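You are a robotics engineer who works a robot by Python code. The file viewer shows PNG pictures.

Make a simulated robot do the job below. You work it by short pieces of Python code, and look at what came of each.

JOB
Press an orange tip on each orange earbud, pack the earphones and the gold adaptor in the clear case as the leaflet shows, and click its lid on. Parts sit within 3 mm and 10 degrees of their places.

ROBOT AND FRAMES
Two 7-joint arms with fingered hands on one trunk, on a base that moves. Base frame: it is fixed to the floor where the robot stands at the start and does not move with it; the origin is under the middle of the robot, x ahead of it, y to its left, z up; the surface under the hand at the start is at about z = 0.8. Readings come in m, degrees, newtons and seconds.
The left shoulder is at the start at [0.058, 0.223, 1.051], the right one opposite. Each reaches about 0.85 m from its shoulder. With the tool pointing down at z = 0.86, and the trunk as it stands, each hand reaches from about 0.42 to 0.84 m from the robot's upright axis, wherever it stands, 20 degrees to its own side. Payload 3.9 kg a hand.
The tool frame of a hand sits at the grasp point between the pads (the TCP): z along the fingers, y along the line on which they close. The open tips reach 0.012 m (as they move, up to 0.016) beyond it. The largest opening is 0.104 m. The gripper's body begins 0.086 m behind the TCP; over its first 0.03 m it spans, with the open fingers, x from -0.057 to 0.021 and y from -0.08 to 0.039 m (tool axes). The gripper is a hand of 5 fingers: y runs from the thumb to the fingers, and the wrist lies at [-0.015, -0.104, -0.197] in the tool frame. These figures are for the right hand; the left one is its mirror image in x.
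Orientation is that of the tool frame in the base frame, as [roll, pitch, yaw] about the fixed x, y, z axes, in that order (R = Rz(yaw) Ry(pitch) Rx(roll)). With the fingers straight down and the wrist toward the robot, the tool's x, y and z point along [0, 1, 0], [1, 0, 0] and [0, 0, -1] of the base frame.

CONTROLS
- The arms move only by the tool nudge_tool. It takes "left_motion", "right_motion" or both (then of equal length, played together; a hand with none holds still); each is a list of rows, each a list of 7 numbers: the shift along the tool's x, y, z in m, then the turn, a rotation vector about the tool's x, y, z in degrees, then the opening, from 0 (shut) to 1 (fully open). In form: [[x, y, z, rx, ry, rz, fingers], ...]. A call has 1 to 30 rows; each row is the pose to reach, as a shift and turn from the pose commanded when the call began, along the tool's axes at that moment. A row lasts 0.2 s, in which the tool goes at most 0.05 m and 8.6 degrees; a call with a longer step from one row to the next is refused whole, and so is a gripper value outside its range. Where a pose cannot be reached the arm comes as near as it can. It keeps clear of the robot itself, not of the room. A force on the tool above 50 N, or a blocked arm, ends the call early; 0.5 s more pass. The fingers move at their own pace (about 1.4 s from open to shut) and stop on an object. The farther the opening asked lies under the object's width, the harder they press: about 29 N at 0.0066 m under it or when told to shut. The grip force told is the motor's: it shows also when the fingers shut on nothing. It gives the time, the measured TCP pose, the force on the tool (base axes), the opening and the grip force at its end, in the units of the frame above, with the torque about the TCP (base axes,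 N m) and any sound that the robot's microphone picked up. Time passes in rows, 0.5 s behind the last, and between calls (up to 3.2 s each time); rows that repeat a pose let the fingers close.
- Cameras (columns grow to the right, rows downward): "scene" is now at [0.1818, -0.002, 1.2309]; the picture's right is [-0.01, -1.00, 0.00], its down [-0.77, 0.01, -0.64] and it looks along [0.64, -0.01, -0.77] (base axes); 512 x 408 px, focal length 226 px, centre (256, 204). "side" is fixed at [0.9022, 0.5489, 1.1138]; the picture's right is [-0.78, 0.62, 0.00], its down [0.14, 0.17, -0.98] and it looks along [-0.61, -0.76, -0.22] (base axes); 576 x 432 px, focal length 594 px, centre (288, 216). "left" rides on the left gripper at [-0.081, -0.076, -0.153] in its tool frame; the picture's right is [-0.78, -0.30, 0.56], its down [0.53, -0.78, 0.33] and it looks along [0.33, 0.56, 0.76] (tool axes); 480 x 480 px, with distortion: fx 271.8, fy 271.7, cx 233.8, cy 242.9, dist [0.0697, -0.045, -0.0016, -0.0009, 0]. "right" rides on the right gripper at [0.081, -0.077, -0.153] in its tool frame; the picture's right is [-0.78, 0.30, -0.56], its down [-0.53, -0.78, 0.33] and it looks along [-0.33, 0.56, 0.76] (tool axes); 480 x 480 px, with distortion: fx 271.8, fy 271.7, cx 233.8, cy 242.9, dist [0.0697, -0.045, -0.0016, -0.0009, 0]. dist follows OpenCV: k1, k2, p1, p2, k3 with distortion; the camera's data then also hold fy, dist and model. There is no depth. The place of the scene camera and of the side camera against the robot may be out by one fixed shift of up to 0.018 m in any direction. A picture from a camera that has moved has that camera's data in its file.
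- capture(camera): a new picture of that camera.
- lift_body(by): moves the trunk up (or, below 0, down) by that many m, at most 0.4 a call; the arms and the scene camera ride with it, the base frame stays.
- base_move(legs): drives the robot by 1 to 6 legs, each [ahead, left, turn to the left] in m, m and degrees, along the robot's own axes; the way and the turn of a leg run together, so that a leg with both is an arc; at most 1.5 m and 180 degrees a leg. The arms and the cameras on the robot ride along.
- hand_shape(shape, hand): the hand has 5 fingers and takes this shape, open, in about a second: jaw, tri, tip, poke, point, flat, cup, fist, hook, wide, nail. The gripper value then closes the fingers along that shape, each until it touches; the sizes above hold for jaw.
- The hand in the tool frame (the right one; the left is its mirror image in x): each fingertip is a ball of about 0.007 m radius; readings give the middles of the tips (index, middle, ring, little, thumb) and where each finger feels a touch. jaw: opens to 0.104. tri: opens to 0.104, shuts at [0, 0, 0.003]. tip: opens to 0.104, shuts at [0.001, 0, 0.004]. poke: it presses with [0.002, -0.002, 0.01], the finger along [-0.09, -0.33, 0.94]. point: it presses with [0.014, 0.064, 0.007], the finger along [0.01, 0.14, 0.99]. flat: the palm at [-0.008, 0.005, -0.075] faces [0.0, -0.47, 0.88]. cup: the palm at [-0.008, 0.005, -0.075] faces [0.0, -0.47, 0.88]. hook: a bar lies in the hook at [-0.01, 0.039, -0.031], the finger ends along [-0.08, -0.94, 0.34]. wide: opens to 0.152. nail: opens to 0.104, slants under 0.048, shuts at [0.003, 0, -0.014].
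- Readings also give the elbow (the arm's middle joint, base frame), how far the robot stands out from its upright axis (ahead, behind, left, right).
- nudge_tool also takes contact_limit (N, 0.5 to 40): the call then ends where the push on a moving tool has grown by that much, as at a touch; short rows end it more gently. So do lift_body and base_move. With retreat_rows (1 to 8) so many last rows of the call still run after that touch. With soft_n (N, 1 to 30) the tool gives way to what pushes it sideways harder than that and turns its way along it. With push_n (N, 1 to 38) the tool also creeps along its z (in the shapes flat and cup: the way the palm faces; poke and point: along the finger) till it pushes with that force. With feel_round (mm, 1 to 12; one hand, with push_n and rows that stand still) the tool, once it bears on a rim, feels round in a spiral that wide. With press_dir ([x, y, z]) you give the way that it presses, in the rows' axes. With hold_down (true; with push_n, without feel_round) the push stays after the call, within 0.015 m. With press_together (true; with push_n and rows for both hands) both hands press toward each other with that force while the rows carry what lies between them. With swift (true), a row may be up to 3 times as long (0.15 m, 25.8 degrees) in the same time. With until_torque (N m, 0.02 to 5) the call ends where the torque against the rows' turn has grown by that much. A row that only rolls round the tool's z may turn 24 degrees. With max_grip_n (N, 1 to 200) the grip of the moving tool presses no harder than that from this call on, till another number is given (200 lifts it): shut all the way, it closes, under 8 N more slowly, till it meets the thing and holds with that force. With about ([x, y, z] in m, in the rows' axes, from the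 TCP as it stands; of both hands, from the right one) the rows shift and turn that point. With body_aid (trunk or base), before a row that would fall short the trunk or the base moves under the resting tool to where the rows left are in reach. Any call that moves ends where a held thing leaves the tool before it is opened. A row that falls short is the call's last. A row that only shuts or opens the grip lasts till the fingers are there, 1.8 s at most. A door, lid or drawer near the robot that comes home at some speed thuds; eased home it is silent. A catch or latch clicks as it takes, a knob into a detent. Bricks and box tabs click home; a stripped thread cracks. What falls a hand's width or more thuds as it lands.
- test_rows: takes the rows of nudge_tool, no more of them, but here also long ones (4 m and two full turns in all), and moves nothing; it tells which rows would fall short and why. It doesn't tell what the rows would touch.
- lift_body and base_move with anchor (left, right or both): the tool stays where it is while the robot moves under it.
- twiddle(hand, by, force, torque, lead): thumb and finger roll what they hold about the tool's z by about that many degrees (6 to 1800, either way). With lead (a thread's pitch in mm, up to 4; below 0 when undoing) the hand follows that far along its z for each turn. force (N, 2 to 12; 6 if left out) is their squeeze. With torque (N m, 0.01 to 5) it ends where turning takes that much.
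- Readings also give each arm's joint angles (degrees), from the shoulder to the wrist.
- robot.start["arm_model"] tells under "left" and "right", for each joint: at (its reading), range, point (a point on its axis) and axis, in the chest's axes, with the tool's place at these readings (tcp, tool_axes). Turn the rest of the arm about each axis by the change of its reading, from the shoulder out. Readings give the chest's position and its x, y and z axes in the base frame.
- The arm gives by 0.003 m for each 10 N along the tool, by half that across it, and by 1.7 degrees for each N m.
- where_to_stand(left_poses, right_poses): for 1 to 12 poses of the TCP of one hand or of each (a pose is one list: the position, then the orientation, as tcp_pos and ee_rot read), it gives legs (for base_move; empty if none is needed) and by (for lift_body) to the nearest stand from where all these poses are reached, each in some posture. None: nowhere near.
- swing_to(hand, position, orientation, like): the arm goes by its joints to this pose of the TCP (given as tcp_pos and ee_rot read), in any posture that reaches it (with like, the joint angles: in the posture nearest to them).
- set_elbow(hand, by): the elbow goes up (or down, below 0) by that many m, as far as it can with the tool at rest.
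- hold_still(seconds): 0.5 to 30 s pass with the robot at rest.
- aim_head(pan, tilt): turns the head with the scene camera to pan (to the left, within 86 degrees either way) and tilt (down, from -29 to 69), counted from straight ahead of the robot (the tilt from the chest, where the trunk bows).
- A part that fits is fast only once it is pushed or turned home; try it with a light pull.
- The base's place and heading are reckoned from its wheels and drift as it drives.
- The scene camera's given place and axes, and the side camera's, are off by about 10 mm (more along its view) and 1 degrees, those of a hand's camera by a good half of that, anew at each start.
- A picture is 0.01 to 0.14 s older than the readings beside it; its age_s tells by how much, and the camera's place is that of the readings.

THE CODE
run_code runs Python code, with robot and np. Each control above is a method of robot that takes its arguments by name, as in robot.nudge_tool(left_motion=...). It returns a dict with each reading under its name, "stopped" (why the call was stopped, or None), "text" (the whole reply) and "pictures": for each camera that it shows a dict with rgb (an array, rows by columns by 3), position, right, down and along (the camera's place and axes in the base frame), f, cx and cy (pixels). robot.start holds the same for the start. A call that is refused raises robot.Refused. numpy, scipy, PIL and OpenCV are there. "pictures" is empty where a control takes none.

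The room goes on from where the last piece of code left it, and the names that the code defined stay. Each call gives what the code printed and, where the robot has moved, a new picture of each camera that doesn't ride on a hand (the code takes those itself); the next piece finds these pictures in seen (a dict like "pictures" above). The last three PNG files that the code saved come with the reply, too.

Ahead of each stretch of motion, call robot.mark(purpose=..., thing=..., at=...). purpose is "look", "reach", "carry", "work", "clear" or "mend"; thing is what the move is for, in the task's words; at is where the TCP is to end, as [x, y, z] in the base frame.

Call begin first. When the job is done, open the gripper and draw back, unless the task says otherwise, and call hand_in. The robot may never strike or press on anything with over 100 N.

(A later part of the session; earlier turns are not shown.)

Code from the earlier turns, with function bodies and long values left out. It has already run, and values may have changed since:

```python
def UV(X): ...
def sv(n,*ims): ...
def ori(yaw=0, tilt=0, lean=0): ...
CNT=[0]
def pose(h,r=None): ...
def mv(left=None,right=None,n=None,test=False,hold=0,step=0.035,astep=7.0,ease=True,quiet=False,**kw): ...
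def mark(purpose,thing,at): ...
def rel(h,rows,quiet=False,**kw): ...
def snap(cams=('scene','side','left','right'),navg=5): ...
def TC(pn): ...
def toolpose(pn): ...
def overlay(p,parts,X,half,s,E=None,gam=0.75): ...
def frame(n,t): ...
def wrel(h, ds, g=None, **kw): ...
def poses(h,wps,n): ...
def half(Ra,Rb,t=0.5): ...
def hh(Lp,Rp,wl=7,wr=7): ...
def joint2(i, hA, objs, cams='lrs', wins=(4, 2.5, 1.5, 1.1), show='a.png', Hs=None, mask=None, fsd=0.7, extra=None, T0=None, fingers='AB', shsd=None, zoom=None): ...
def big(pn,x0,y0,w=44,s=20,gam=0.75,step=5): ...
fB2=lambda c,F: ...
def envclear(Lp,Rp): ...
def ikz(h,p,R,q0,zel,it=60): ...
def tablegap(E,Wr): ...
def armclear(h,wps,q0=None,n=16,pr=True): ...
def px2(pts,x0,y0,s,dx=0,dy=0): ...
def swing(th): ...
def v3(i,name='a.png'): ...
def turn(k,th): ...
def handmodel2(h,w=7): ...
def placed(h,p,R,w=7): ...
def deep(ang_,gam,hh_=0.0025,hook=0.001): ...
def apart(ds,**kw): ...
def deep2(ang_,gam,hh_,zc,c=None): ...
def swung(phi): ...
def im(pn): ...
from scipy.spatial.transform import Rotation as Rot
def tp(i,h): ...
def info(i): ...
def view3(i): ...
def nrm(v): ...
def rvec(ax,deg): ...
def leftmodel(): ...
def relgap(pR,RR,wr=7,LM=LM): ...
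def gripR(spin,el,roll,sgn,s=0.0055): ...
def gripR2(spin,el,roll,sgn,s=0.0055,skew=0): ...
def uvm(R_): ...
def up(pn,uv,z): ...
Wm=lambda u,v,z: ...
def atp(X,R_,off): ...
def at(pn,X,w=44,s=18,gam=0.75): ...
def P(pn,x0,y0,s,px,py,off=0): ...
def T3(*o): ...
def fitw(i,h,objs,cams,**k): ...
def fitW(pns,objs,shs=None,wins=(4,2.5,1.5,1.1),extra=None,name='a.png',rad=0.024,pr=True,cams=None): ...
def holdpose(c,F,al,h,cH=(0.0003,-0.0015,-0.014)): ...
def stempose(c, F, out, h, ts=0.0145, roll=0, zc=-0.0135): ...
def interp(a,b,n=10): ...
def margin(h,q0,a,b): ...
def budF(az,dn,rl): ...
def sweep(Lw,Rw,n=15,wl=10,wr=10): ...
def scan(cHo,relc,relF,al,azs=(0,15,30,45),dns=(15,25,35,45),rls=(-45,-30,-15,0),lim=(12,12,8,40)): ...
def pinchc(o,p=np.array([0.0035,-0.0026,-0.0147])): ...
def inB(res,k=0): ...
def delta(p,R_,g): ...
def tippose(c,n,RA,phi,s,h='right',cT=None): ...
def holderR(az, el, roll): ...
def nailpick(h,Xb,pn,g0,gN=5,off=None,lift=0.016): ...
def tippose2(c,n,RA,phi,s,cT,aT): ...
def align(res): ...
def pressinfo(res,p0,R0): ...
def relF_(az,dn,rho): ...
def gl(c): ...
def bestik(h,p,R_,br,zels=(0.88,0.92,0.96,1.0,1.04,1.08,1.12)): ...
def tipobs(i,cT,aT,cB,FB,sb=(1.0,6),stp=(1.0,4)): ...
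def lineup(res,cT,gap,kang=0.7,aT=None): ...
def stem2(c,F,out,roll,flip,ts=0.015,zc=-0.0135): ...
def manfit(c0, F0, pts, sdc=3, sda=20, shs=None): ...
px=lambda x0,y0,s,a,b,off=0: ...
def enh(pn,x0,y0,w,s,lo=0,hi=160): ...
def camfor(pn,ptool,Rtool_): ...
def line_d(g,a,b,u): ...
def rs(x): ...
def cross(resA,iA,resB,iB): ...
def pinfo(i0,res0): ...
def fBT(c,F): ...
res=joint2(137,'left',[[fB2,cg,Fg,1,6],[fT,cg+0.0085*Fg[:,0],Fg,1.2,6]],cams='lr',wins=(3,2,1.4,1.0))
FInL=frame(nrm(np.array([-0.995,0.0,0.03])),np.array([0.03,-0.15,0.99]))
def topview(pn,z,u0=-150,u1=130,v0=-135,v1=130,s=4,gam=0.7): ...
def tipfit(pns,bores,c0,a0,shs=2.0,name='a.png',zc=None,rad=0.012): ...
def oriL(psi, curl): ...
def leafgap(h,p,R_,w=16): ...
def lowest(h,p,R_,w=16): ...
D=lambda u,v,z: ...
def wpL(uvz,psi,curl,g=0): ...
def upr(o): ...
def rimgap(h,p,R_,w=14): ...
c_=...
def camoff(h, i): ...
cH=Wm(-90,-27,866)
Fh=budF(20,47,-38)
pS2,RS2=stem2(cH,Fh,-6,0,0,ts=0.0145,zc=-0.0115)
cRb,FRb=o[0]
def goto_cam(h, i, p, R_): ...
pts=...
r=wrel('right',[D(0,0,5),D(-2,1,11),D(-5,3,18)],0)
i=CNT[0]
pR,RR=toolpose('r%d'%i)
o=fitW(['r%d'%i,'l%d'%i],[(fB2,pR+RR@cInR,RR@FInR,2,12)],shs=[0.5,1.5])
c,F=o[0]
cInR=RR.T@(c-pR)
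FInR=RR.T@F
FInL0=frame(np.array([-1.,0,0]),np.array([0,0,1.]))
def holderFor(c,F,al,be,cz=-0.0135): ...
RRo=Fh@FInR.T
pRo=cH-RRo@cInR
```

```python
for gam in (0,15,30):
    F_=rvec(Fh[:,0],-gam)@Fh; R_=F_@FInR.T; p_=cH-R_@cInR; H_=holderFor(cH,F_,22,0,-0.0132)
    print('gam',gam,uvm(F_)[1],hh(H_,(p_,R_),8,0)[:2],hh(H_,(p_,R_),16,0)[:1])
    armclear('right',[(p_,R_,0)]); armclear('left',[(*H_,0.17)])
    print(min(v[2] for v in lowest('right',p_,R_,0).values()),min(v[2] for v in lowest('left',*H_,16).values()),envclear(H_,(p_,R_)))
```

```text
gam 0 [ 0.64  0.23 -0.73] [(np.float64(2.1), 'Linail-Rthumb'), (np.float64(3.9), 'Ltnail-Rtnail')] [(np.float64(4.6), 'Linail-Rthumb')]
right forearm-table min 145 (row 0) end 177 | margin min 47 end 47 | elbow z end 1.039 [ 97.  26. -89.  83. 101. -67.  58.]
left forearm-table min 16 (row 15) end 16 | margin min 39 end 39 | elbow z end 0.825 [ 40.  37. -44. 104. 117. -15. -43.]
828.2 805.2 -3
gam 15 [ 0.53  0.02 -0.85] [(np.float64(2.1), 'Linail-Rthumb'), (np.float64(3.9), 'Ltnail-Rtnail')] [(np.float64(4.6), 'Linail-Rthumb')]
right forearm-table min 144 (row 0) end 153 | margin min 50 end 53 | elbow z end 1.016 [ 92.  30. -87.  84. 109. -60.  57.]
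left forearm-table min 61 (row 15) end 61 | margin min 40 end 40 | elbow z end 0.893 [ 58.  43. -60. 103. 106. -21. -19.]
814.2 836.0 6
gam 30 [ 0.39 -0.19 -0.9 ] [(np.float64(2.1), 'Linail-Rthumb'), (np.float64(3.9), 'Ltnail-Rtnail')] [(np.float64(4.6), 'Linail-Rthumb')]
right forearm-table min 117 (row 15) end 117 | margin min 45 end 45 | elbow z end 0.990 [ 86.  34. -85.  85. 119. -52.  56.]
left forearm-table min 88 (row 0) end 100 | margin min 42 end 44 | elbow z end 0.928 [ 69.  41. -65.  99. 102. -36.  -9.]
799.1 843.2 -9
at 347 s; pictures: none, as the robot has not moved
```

```python
cH=Wm(-90,-27,870); F_=rvec(Fh[:,0],-12)@Fh; RRo=F_@FInR.T; pRo=cH-RRo@cInR; H_=holderFor(cH,F_,22,0,-0.0132)
print(lowest('right',pRo,RRo,0)); print(lowest('left',*H_,16)); print(envclear(H_,(pRo,RRo)))
pR,RR=pose('right')
Rw=[((pR+pRo)/2+[0,0,0.006],half(RR,RRo),0),(pRo,RRo,0)]
Lw=[(H_[0]-0.034*H_[1][:,2],H_[1],0.17)]
armclear('left',Lw); armclear('right',Rw); sweep(Lw,Rw,16,16,0)
for p_,R_ in poses('right',Rw,6): print((UV(p_+R_@(cInR+0.0185*FInR[:,1]))*1000).round())
```

```text
{'index': [-97.0, 19.0, np.float64(834.2)], 'thumb': [-76.0, -25.0, np.float64(856.1)], 'curl': [-48.0, 30.0, np.float64(821.5)], 'palm': [-33.0, 58.0, np.float64(849.9)], 'cam': [-63.0, 26.0, np.float64(1013.6)], 'inail': [-85.0, -17.0, np.float64(845.6)], 'tnail': [-76.0, -27.0, np.float64(854.4)]}
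{'index': [-88.0, -17.0, np.float64(872.8)], 'thumb': [-102.0, -52.0, np.float64(838.7)], 'curl': [-127.0, -16.0, np.float64(862.7)], 'palm': [-283.0, -197.0, np.float64(858.2)], 'cam': [-153.0, -187.0, np.float64(918.7)], 'inail': [-86.0, -15.0, np.float64(871.1)], 'tnail': [-94.0, -38.0, np.float64(850.1)]}
13
left forearm-table min 78 (row 15) end 78 | margin min 37 end 37 | elbow z end 0.897 [ 56.  47. -55. 106. 110. -21. -22.]
right forearm-table min 145 (row 0) end 160 | margin min 50 end 52 | elbow z end 1.023 [ 94.  30. -87.  83. 108. -62.  58.]
hands [25, 23, 22, 17, 12, 9, 10, 14, 20, 26, 33, 39, 42, 39, 36, 34] Lindex-Rindex
env [21, 23, 25, 28, 30, 32, 34, 35, 33, 29, 26, 23, 20, 17, 15, 13]
[-74. -36. 834.]
[-76. -33. 841.]
[-77. -31. 848.]
[-79. -29. 851.]
[-79. -27. 853.]
[-80. -26. 855.]
at 347 s; pictures: none, as the robot has not moved
```

```python
mark('carry','right earbud',pRo)
r=mv(Lw,Rw,n=12); print(r['right_touch'],[l for l in r['text'].split('\n') if 'heard' in l])
snap(navg=8); i=CNT[0]
def inL(i,cR_,FR_):
    pL,RL=toolpose('l%d'%i); pR,RR=toolpose('r%d'%i); return RL.T@(pR+RR@cR_-pL),RL.T@RR@FR_
c_,F__=inL(i,cInR,FInR); print(c_*1000,F__.T.round(2))
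res=joint2(i,'left',[[fB2,c_,F__,2.0,10]],cams='lr')
print(res.keys()); print(res['ob'][0]); print(inB(res,0))
```

```text
Traceback (most recent call last):
  File "code340", line 2, in <module>
    r=mv(Lw,Rw,n=12); print(r['right_touch'],[l for l in r['text'].split('\n') if 'heard' in l])
  File "code9", line 34, in mv
    r=robot.nudge_tool(**a,**kw); LAST[0]=r
Refused: row 4 steps farther than a row can; nothing moved
at 347 s; pictures: scene, side
```

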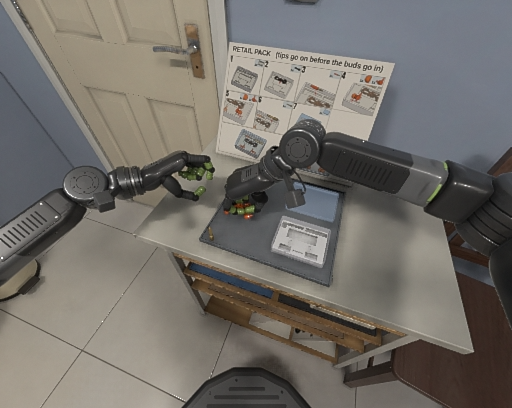

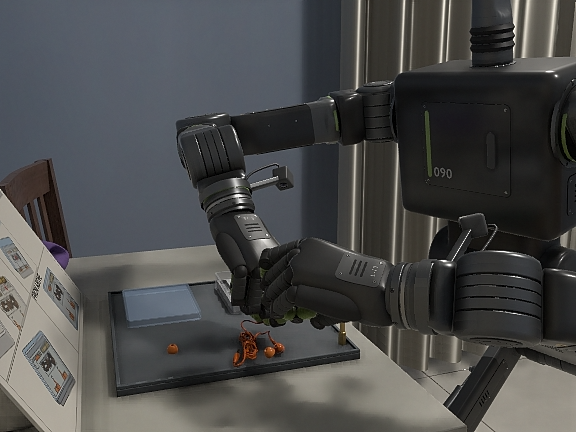

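```python
r=mv(Lw,Rw); print(r['right_touch'],[l for l in r['text'].split('\n') if 'heard' in l])
snap(navg=8); i=CNT[0]
def inL(i,cR_,FR_):
    pL,RL=toolpose('l%d'%i); pR,RR=toolpose('r%d'%i); return RL.T@(pR+RR@cR_-pL),RL.T@RR@FR_
c_,F__=inL(i,cInR,FInR); print(c_*1000,F__.T.round(2))
res=joint2(i,'left',[[fB2,c_,F__,2.0,10]],cams='lr')
print(res.keys()); print(res['ob'][0]); print(inB(res,0))
```

```text
stopped: None | clock 351.3 | {'right_touch': [[0.0052, -0.0013, -0.0082], None, None, None, [0.0053, -0.0045, -0.0082]], "left joints allow a turn about the tool's z of": [170.0, 0.0], "right joints allow a turn about the tool's z of": [90.0, -110.0], 'stops so far': 1}
left uvz [-106.687  -31.12   882.7  ] rot [133.6, 24.9, 29.0] F [-0.3, 0.4, 0.4] T [0.02, 0.01, 0.03] w 0.0173 gf 0.1 idx [-0.0025, 0.0159, -0.0148] th [-0.0029, -0.0168, -0.0151] q [56.0, 47.4, -54.8, 106.5, 111.6, -20.7, -23.1]
right uvz [-84.394 -29.859 849.3  ] rot [-136.0, -34.5, 78.0] F [0.6, -0.3, -0.1] T [-0.03, -0.01, 0.04] w 0.0001 gf 7.8 idx [0.005, 0.0039, -0.0136] th [0.003, -0.0093, -0.0146] q [94.3, 29.4, -88.4, 83.5, 108.5, -61.0, 57.7]
[[0.0052, -0.0013, -0.0082], None, None, None, [0.0053, -0.0045, -0.0082]] []
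snap 160
[-3.545 -2.237 19.246] [[-1.   -0.    0.  ]
 [ 0.01 -0.38  0.93]
 [-0.    0.93  0.38]]
dt [-0.91  3.33 -0.04] A fingers [[-3.1, 15.4, -13.8], [-2.8, -16.5, -16.0]] B fingers [[5.0, 3.7, -13.4], [2.0, -9.5, -14.9]] shifts [-0.1  0.  -0.1 -0.2]
  in left [-2.6 -3.  20.5] [-0.996  0.083 -0.024] [-0.06 -0.46  0.88] | in right [16.7 -4.6 -9. ] [-0.218 -0.971 -0.1  ] [-0.92  0.17  0.36]
dict_keys(['ob', 't', 'R', 'vs', 'x', 'FP'])
(array([-0.003, -0.003,  0.021]), array([[-0.996, -0.06 ,  0.062],
       [ 0.083, -0.465,  0.882],
       [-0.024,  0.883,  0.468]]))
(array([ 0.017, -0.005, -0.009]), array([[-0.218, -0.916, -0.336],
       [-0.971,  0.168,  0.171],
       [-0.1  ,  0.363, -0.926]]))
at 351 s; pictures: scene, side, a.png
```

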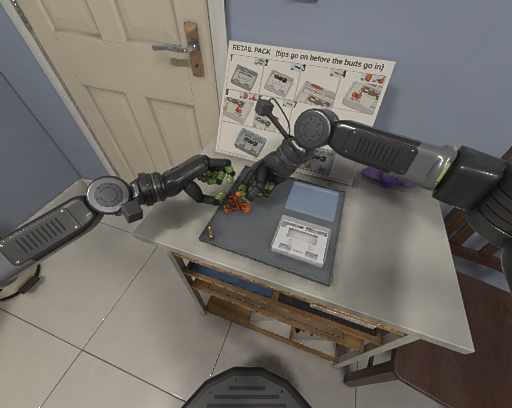

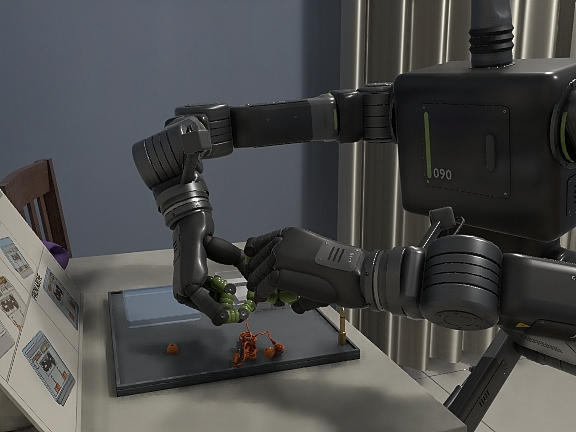

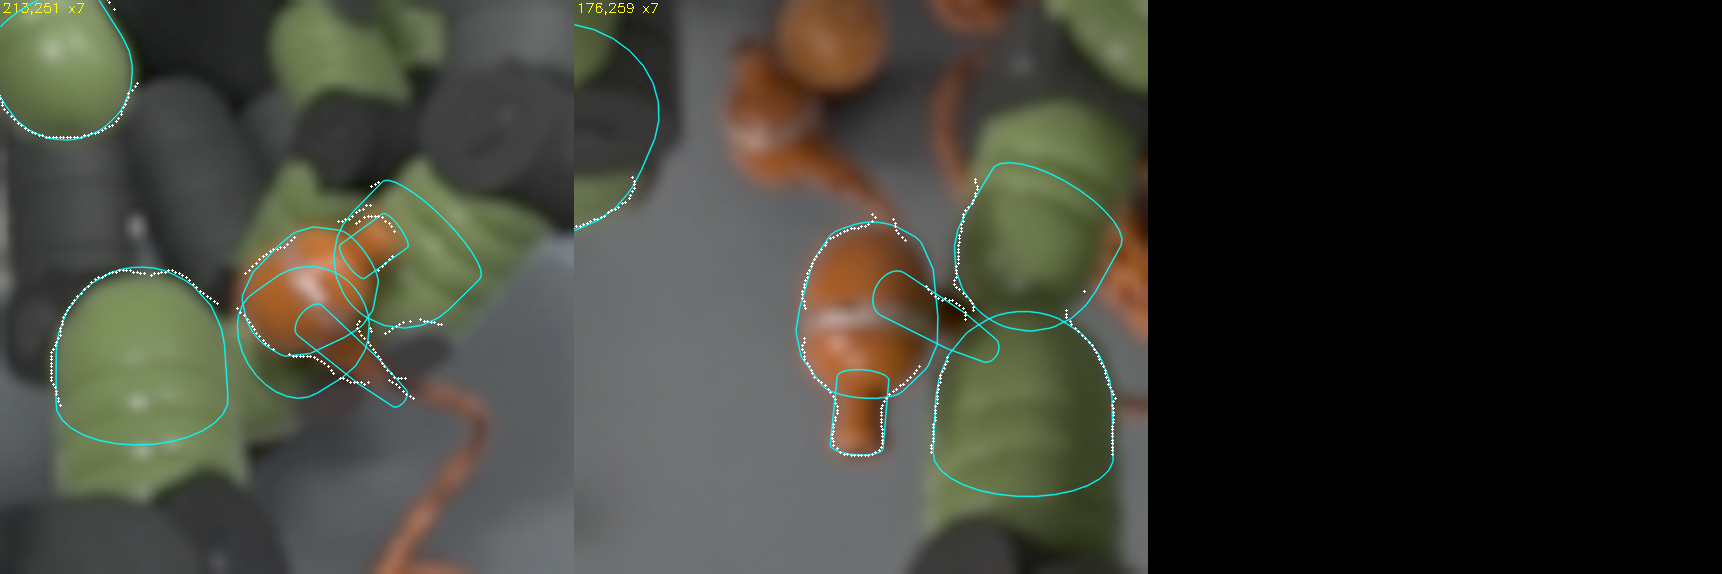

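```python
mark('reach','right earbud',H_[0])
r=rel('left',[[0.0003,-0.0012,0.012,0,0,0,0.17],[0.0006,-0.002,0.022,0,0,0,0.17],[0.0006,-0.002,0.029,0,0,0,0.17]],contact_limit=2.5)
snap(navg=8); i=CNT[0]
cb,Fb=inB(res,0)
p0,R0_=toolpose('l160'); p1,R1_=toolpose('l%d'%i)
c_=R1_.T@(p0+R0_@res['ob'][0][0]-p1); F__=R1_.T@R0_@res['ob'][0][1]; print(c_*1000)
res=joint2(i,'left',[[fB2,c_,F__,2.0,10]],cams='lr')
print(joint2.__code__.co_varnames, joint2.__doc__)
```

```text
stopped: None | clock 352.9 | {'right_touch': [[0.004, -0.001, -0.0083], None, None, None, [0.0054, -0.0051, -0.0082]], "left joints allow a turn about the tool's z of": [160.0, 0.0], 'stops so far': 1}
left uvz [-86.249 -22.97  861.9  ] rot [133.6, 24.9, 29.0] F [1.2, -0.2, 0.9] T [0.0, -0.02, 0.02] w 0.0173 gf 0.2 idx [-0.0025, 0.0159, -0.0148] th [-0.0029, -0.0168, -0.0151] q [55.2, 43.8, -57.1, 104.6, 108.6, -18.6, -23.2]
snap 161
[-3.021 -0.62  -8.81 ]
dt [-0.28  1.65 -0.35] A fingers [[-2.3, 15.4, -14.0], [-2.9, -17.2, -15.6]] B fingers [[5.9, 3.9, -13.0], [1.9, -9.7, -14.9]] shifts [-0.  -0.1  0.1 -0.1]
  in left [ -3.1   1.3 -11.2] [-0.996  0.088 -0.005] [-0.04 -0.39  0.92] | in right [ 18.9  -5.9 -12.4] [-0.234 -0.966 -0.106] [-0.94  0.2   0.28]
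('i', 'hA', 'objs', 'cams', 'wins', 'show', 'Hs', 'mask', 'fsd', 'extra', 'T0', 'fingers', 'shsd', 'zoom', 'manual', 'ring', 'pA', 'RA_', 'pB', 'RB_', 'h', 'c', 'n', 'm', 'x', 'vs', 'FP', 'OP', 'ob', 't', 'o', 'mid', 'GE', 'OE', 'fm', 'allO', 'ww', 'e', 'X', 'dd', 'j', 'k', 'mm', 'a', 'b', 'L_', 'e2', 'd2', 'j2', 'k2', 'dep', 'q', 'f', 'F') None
at 353 s; pictures: scene, side, a.png
```

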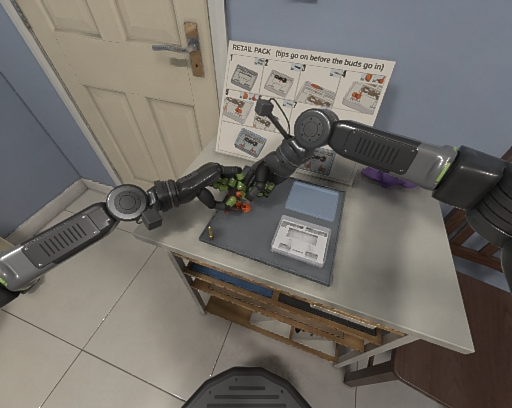

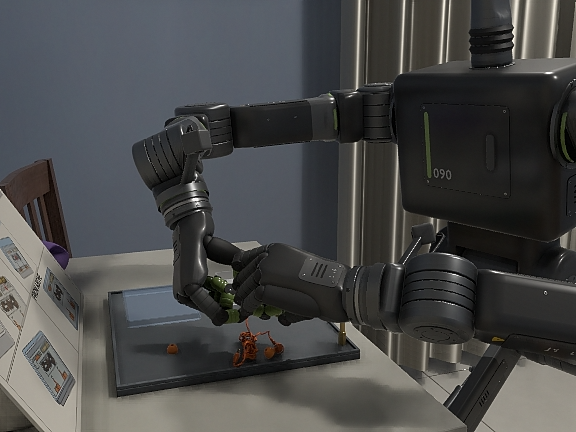

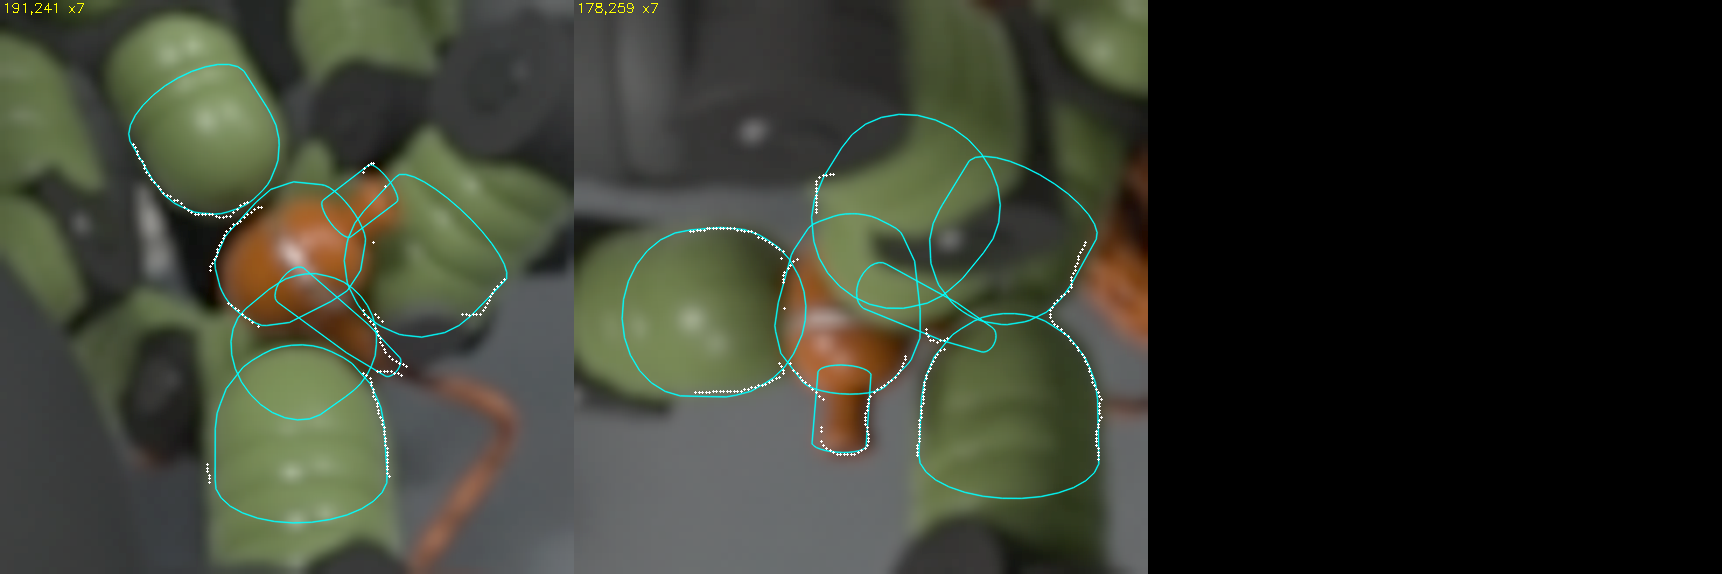

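```python
def showL(i,objs,h='l',half_=30,s=14):
    g=TC(h+str(i)); parts=sum([list(f(c,F)) for f,c,F in objs],[])
    return overlay(g,parts,objs[0][1],half_,s)
sv('b.png',big('l161',205,250,60,14,gam=0.6),showL(161,[(fB2,c_,F__)]))
```

```text
at 353 s; pictures: b.png
```

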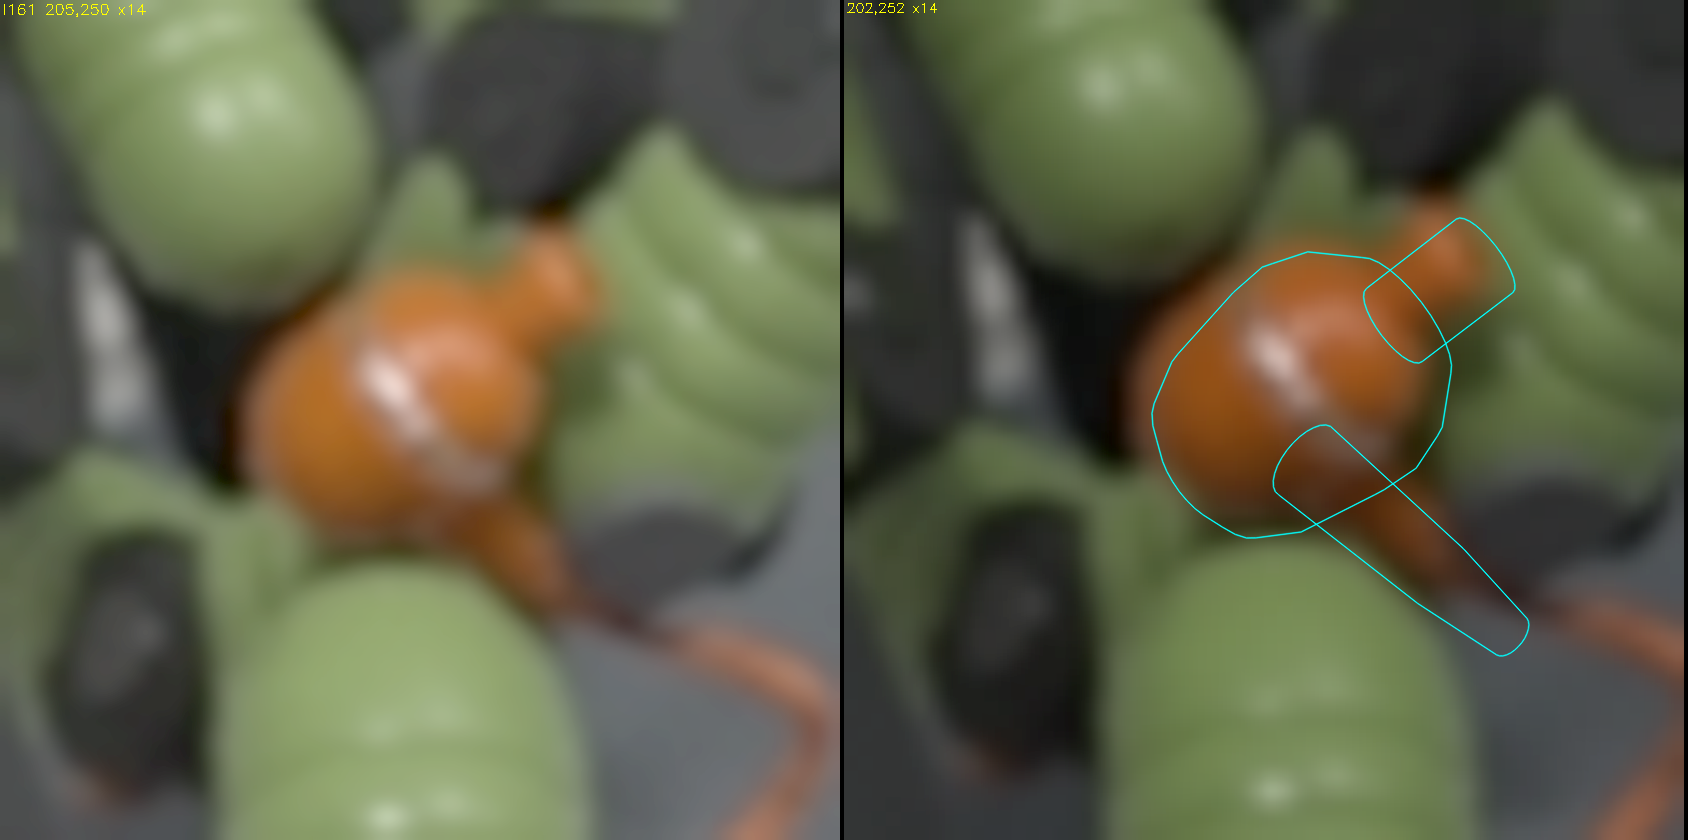

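```python
d=[0.0003,0.0012,0.0028]
r=rel('left',[d+[0,0,0,0.16]],contact_limit=2.5)
r=rel('left',[[0]*7]*2,max_grip_n=8); print(r['left_touch'],r.get('right_touch'),r['right_wrist_force'])
snap(navg=8); i=CNT[0]
c_=np.array([-3.2,-1.2,-13.4])/1000
res=joint2(i,'left',[[fB2,c_,res['ob'][0][1],1.0,8]],cams='lr')
sv('b.png',big('l%d'%i,205,250,60,14,gam=0.6),big('r%d'%i,185,270,60,14,gam=0.6))
```

```text
stopped: None | clock 353.4 | {'right_touch': [[0.005, -0.0011, -0.008], None, None, None, [0.0053, -0.005, -0.008]], "left joints allow a turn about the tool's z of": [160.0, 0.0], 'stops so far': 1}
left uvz [-86.453 -21.015 861.3  ] rot [133.6, 24.9, 29.0] F [-0.6, -0.1, -0.7] T [-0.01, 0.01, 0.02] w 0.0172 gf 0.0 idx [-0.0025, 0.0159, -0.0148] th [-0.0018, -0.0155, -0.0143] q [55.4, 43.5, -57.3, 104.4, 108.4, -18.5, -23.0]
stopped: None | clock 354.9 | {'left_mean force': [0.11, -0.08, 0.29], 'left_touch': [[-0.0037, 0.0048, -0.0135], None, None, None, [-0.0018, -0.0076, -0.0129]], 'right_mean force': [-0.19, 0.11, -0.34], 'right_touch': [[0.0052, -0.0015, -0.0081], None, None, None, [0.0052, -0.0052, -0.0088]], "left joints allow a turn about the tool's z of": [160.0, 0.0], 'stops so far': 1}
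left uvz [-86.675 -20.993 861.8  ] rot [133.7, 24.9, 29.1] F [-0.4, 0.1, 1.3] T [-0.01, 0.01, -0.05] w 0.0062 gf 8.5 idx [-0.0041, 0.0089, -0.0138] th [-0.0019, -0.0122, -0.0144] q [55.5, 43.6, -57.3, 104.4, 108.3, -18.5, -23.0]
[[-0.0037, 0.0048, -0.0135], None, None, None, [-0.0018, -0.0076, -0.0129]] [[0.0052, -0.0015, -0.0081], None, None, None, [0.0052, -0.0052, -0.0088]] [-0.3, -1.2, -0.6]
snap 162
dt [-0.48  0.41 -0.29] A fingers [[-3.6, 8.8, -13.7], [-1.6, -12.0, -15.1]] B fingers [[6.0, 4.0, -13.0], [1.5, -9.5, -14.4]] shifts [ 0.1 -0.1  0.2  0.1]
  in left [ -3.6  -2.3 -13.3] [-0.997 -0.061 -0.055] [-0.03 -0.31  0.95] | in right [ 17.1  -6.2 -11.9] [-0.201 -0.978  0.046] [-0.96  0.21  0.21]
at 355 s; pictures: scene, side, a.png, b.png
```

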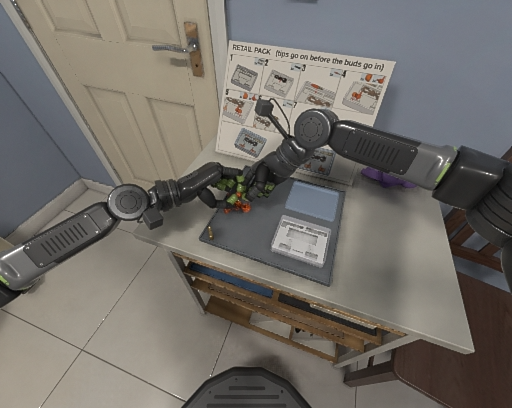

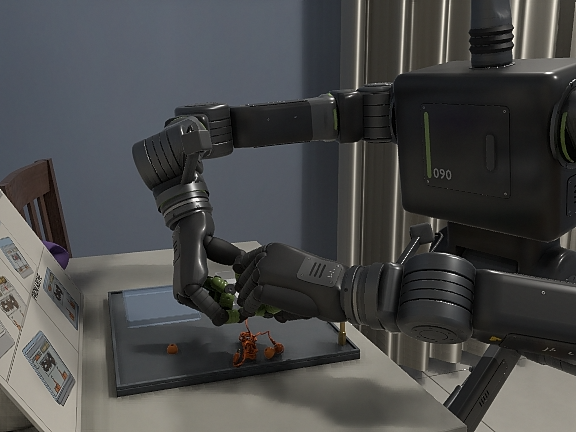

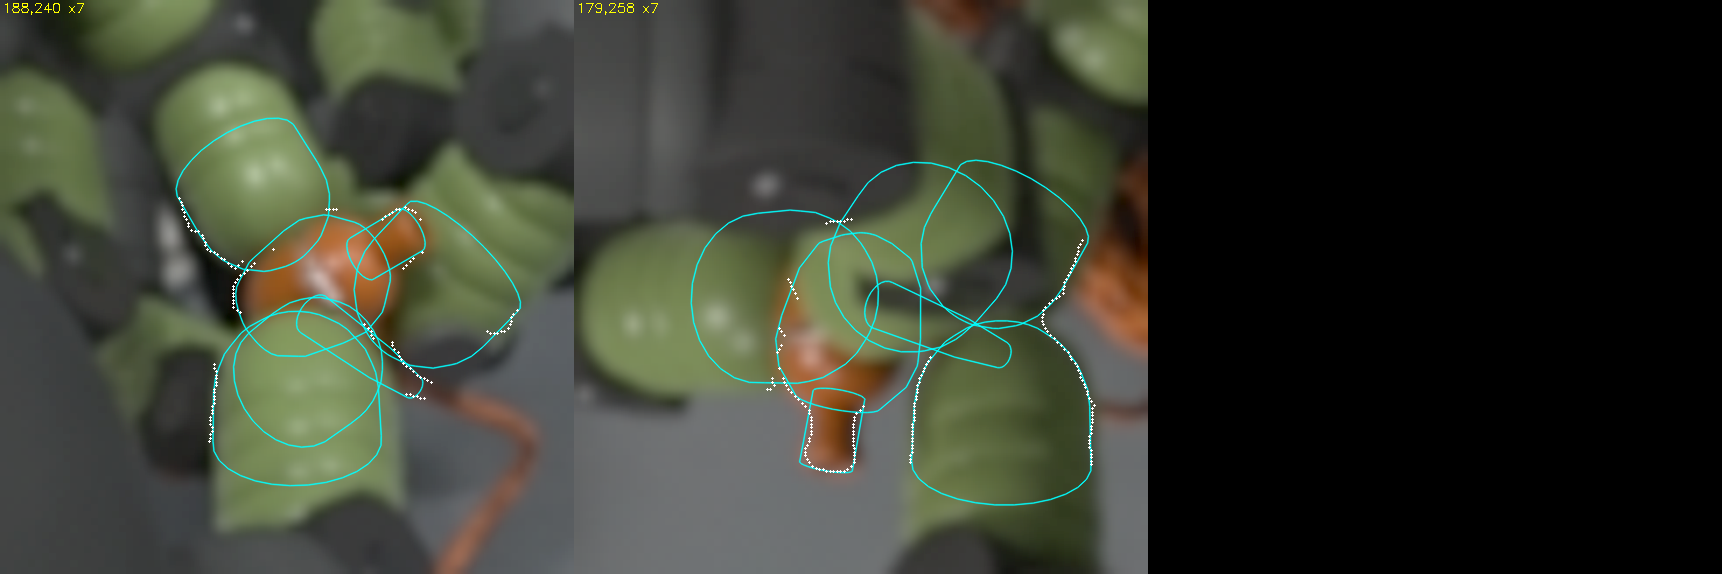

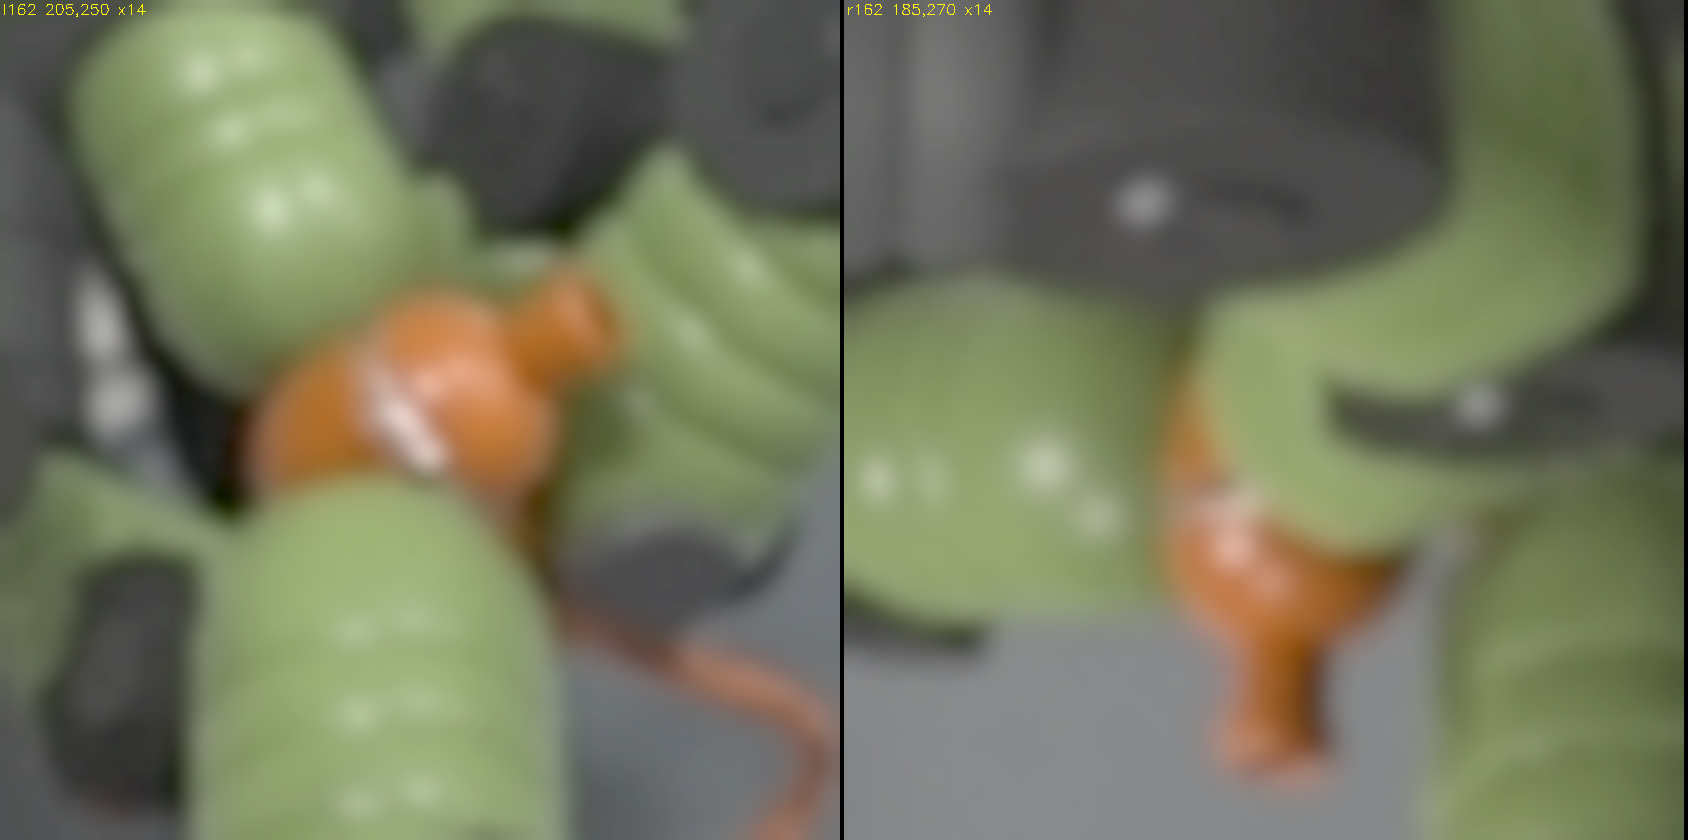

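```python
mark('clear','right earbud',pose('right')[0])
r=rel('right',[[0,0,0,0,0,0,0.11]]*2); print(r['left_touch'],r['left_grip_width'],r['left_grasp_force'])
snap(navg=8); i=CNT[0]
res=joint2(i,'left',[[fB2,res['ob'][0][0],res['ob'][0][1],1.0,8]],cams='lr')
cInL,FInL=res['ob'][0]
sv('b.png',big('l%d'%i,205,250,60,14,gam=0.6),big('r%d'%i,185,270,60,14,gam=0.6))
pR,RR=pose('right'); pL,RL=pose('left')
X1=Wm(-75,73,808.1); RT=ori(65); pT=X1-RT@np.array([0.003,-0.0012,-0.0068])
for d_ in ((-9,0,-34),(-16,0,-30),(-24,0,-20)):
    Rw=[(pR+RR@np.array(d_)/1000,RR,0.11),(Wm(-68,45,858),half(RR,RT),0.14),(pT+[0,0,0.022],RT,0.14)]
    sweep(None,Rw,24,7,11)
armclear('right',Rw)
```

```text
stopped: None | clock 356.6 | {'left_mean force': [0.06, -0.08, 0.38], 'left_touch': [[-0.0039, 0.0039, -0.0117], None, None, None, [-0.0017, -0.0068, -0.0129]], 'right_mean force': [0.06, -0.11, -0.39], "right joints allow a turn about the tool's z of": [90.0, -110.0], 'stops so far': 1}
right uvz [-84.429 -29.765 849.2  ] rot [-136.0, -34.5, 78.1] F [-0.7, -1.2, -0.5] T [-0.01, 0.0, 0.03] w 0.0123 gf 0.1 idx [0.0041, 0.0126, -0.0125] th [0.0018, -0.0145, -0.0155] q [94.3, 29.4, -88.4, 83.5, 108.4, -61.0, 57.6]
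[[-0.0039, 0.0039, -0.0117], None, None, None, [-0.0017, -0.0068, -0.0129]] 0.0061 7.4
snap 163
dt [-0.73 -0.17 -0.19] A fingers [[-4.4, 8.4, -13.2], [-2.0, -12.3, -14.4]] B fingers [[4.1, 13.0, -12.7], [1.9, -14.1, -15.3]] shifts [-0.2 -0.1 -0.1  0.1]
  in left [ -3.8  -2.5 -13.3] [-0.994 -0.087 -0.064] [-0.03 -0.37  0.93] | in right [ 16.6  -6.  -11.8] [-0.194 -0.978  0.074] [-0.94  0.21  0.27]
hands [6, 12, 17, 19, 20, 22, 25, 27, 30, 33, 37, 40, 44, 47, 49, 53, 55, 55, 55, 55, 54, 52, 50, 48] Linail-Rthumb
env [19, 24, 29, 31, 33, 34, 34, 34, 34, np.float64(32.96210964281263), np.float64(29.263410445100195), np.float64(25.89468289573091), np.float64(22.96843064943091), np.float64(22.162548758136197), np.float64(21.685177488947687), np.float64(21.51178536489348), np.float64(21.610108357958318), np.float64(21.941734657684925), np.float64(22.46377777705974), np.float64(23.1305499148686), np.float64(23.895154021613823), np.float64(24.71092606750705), 24, 22]
hands [8, 15, 23, 23, 24, 25, 27, 29, 32, 34, 37, 41, 44, 47, 50, 53, 55, 55, 55, 55, 54, 52, 50, 48] Linail-Rthumb
env [17, 20, 23, 26, 28, 30, 33, 34, 34, np.float64(33.49162310401135), np.float64(29.586791590474142), np.float64(26.00798880905722), np.float64(22.94071335837236), np.float64(22.146276084544418), np.float64(21.67790411609302), np.float64(21.511199472424053), np.float64(21.614094626877385), np.float64(21.948423657597775), np.float64(22.471580593499045), np.float64(23.138177883018557), np.float64(23.901624387665272), np.float64(24.715555215537034), 24, 22]
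hands [11, 20, 28, 28, 28, 28, 29, 30, 32, 35, 38, 41, 44, 47, 50, 53, 55, 55, 55, 55, 54, 52, 50, 48] Linail-Rthumb
env [14, 13, 13, 16, 20, 23, 27, 31, 34, 34, np.float64(30.590106826665213), np.float64(26.35786905630333), np.float64(22.876495816063684), np.float64(22.108768994790278), np.float64(21.661385566205034), np.float64(21.51026132513381), np.float64(21.623789483788986), np.float64(21.964380033507453), np.float64(22.49008366534286), np.float64(23.156215518234408), np.float64(23.916900372289245), np.float64(24.726473496480274), 24, 22]
right forearm-table min 162 (row 1) end 170 | margin min 49 end 50 | elbow z end 1.043 [ 98.  28. -93.  83.  81. -50.  14.]
at 357 s; pictures: scene, side, a.png, b.png
```

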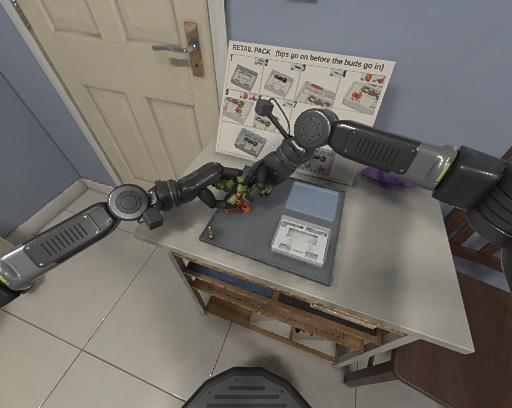

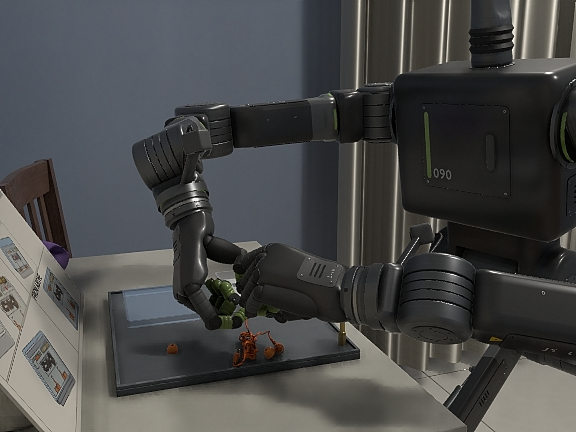

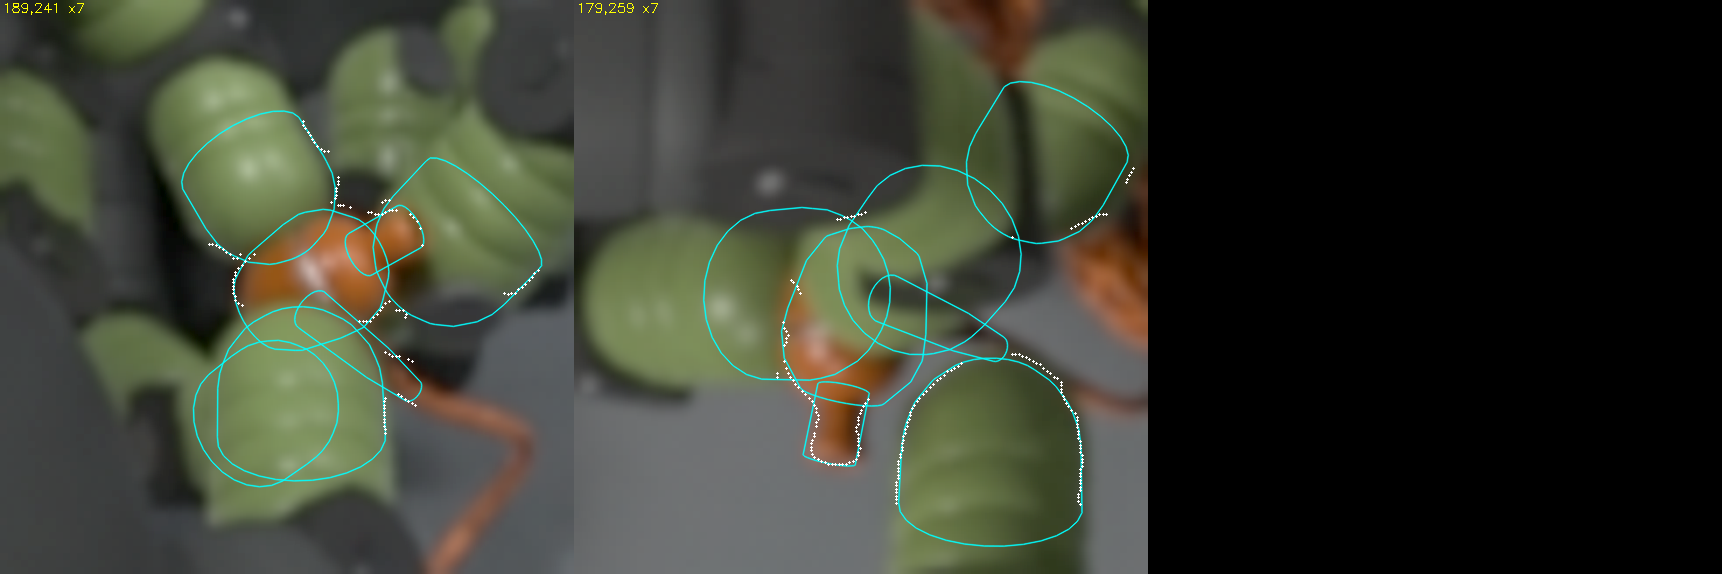

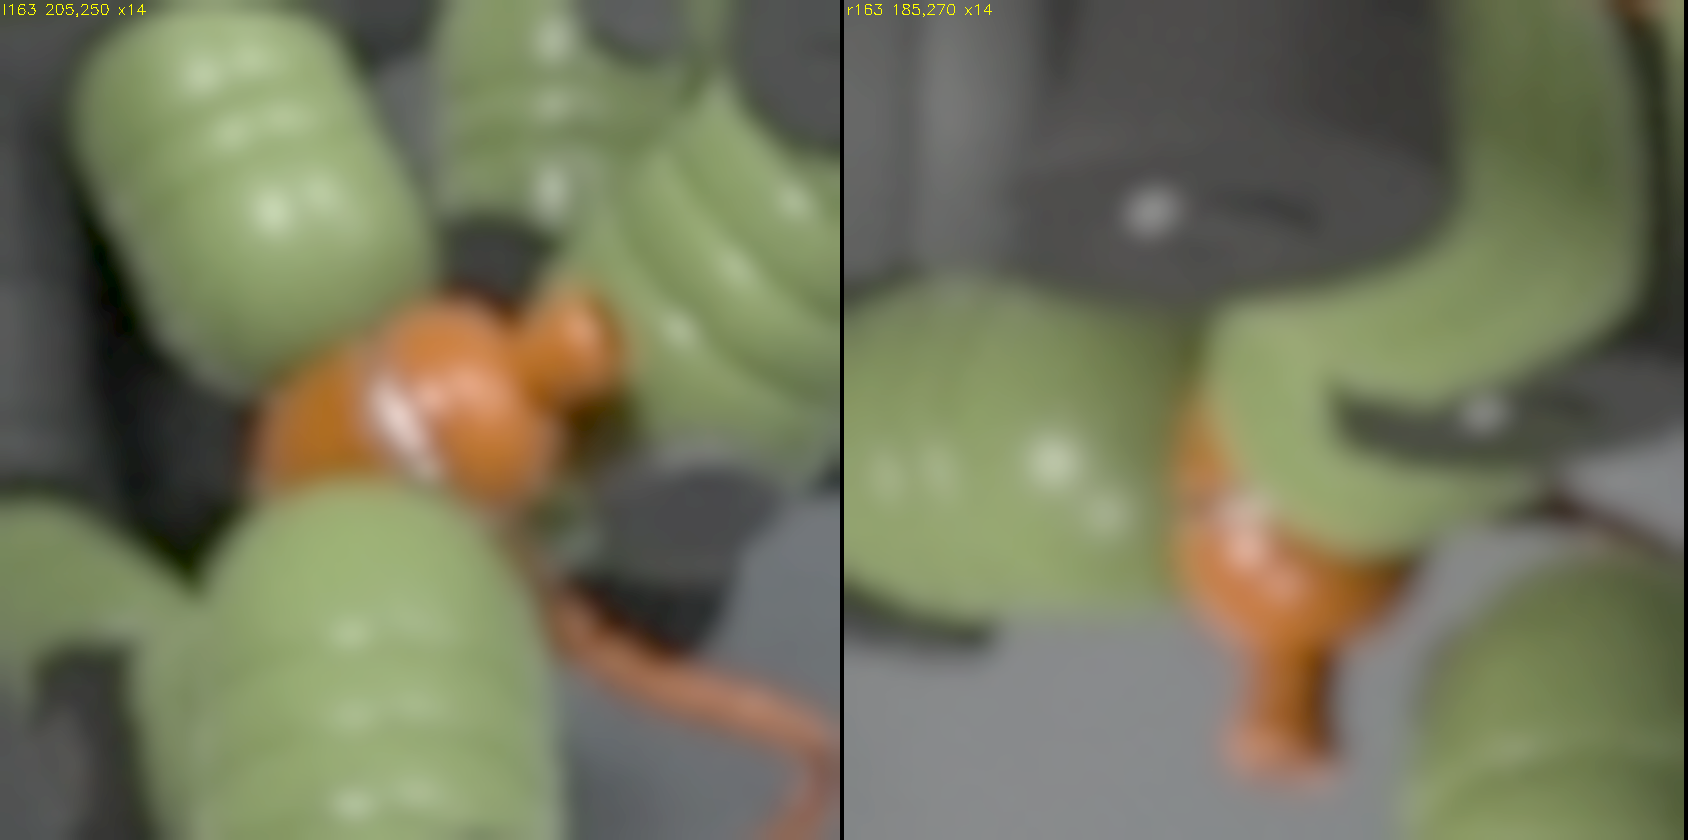

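```python
def holderN(az,el,roll,nL):
    R_=holderR(az,el,roll); n_=-R_[:,0]; a=R_@nL; ax=np.cross(a,n_)
    return Rot.from_rotvec(nrm(ax)*np.arcsin(np.linalg.norm(ax))).as_matrix()@R_,n_
cTip=np.array([0.0042,-0.0013,-0.0065]); aTip=np.array([0,0,-1.])
cP=Wm(-100,-14,866)
Rw=[(pR+RR@np.array([-12,0,-32])/1000,RR,0.11),(Wm(-68,45,858),half(RR,RT),0.14),(pT+[0,0,0.022],RT,0.14)]
qT=armclear('right',Rw,pr=False)[2][-1][0]
for el in (52,56,60):
    RH,nP=holderN(-16,el,0,FInL[:,0]); pH=cP-RH@cInL
    pP,RP=tippose2(cP,nP,RH,180,0.027,cTip,aTip)
    print('el',el,'pick gap',hh((pH,RH),(pT,RT),7,14)[0],'press gap',hh((pH,RH),tippose2(cP,nP,RH,180,0.0085,cTip,aTip),7,7)[:2])
    armclear('left',[(pH,RH,0)]); print(margin('right',qT,(pT,RT),(pP,RP)), min(v[2] for v in lowest('left',pH,RH,7).values()),envclear((pH,RH),(pP,RP)))
```

```text
code203:8: RuntimeWarning: invalid value encountered in divide
  a=R_@aT; ax=np.cross(a,n); Q=Rot.from_rotvec(ax/np.linalg.norm(ax)*np.arcsin(np.linalg.norm(ax))).as_matrix()
el 52 pick gap (np.float64(21.2), 'Lindex-Rpalm') press gap [(np.float64(nan), 'Lindex-Rindex'), (np.float64(nan), 'Lindex-Rthumb')]
left forearm-table min 61 (row 0) end 123 | margin min 40 end 53 | elbow z end 0.969 [ 81.  37. -74.  87. 111. -49.  19.]
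numpy/linalg/_linalg.py:2431: RuntimeWarning: invalid value encountered in det
  r = _umath_linalg.det(a, signature=signature)
Traceback (most recent call last):
  File "code346", line 12, in <module>
    armclear('left',[(pH,RH,0)]); print(margin('right',qT,(pT,RT),(pP,RP)), min(v[2] for v in lowest('left',pH,RH,7).values()),envclear((pH,RH),(pP,RP)))
                                        ~~~~~~^^^^^^^^^^^^^^^^^^^^^^^^^^^^
  File "code181", line 5, in margin
    s=simik(h,q0,interp(a,b)); return min(x[3] for x in s),s[-1][3],min(tablegap(x[1],x[2]) for x in s),s[-1][0]
                 ~~~~~~^^^^^
  File "code181", line 3, in interp
    return [(a[0]+(b[0]-a[0])*k/n,half(a[1],b[1],k/n)) for k in range(1,n+1)]
                                  ~~~~^^^^^^^^^^^^^^^
  File "code61", line 12, in half
    def half(Ra,Rb,t=0.5): return Slerp([0,1],Rot.from_matrix([Ra,Rb]))(t).as_matrix()
                                              ~~~~~~~~~~~~~~~^^^^^^^^^
numpy.linalg.LinAlgError: SVD did not converge
at 357 s; pictures: none, as the robot has not moved
```

```python
aTip=nrm(np.array([0.001,0,-1.]))
for el in (52,56,60):
    RH,nP=holderN(-16,el,0,FInL[:,0]); pH=cP-RH@cInL
    pP,RP=tippose2(cP,nP,RH,180,0.027,cTip,aTip)
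    print('el',el,'pick gap',hh((pH,RH),(pT,RT),7,14)[0],'press gap',hh((pH,RH),tippose2(cP,nP,RH,180,0.0085,cTip,aTip),7,7)[:2])
    armclear('left',[(pH,RH,0)]); print(margin('right',qT,(pT,RT),(pP,RP)), min(v[2] for v in lowest('left',pH,RH,7).values()),envclear((pH,RH),(pP,RP)))
print(uvm(RP))
```

```text
el 52 pick gap (np.float64(21.2), 'Lindex-Rpalm') press gap [(np.float64(4.4), 'Lthumb-Rinail'), (np.float64(6.4), 'Lthumb-Rindex')]
left forearm-table min 61 (row 0) end 123 | margin min 40 end 53 | elbow z end 0.969 [ 81.  37. -74.  87. 111. -49.  19.]
(np.float64(29.646002000841094), np.float64(29.646002000841094), np.float64(104.23261508282545), array([ 77.908,  44.365, -78.238, 114.354,  35.595, -23.033,  40.693])) 838.8 31
el 56 pick gap (np.float64(21.6), 'Lindex-Rpalm') press gap [(np.float64(4.4), 'Lthumb-Rinail'), (np.float64(6.4), 'Lthumb-Rindex')]
left forearm-table min 61 (row 0) end 114 | margin min 40 end 49 | elbow z end 0.960 [ 79.  37. -73.  85. 115. -49.  17.]
(np.float64(30.314811756143996), np.float64(30.314811756143996), np.float64(122.36222785564613), array([ 83.067,  43.496, -81.649, 113.685,  41.684, -25.975,  38.753])) 834.7 27
el 60 pick gap (np.float64(22.2), 'Lindex-Rpalm') press gap [(np.float64(4.4), 'Lthumb-Rinail'), (np.float64(6.4), 'Lthumb-Rindex')]
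left forearm-table min 60 (row 0) end 104 | margin min 40 end 45 | elbow z end 0.951 [ 77.  36. -71.  83. 118. -50.  15.]
(np.float64(31.33691273484108), np.float64(31.33691273484108), np.float64(139.19245796590477), array([ 87.603,  42.253, -84.417, 112.663,  47.855, -28.923,  36.461])) 830.8 23
[[-0.28 -0.96  0.  ]
 [-0.83  0.24  0.5 ]
 [-0.48  0.14 -0.87]]
at 357 s; pictures: none, as the robot has not moved
```

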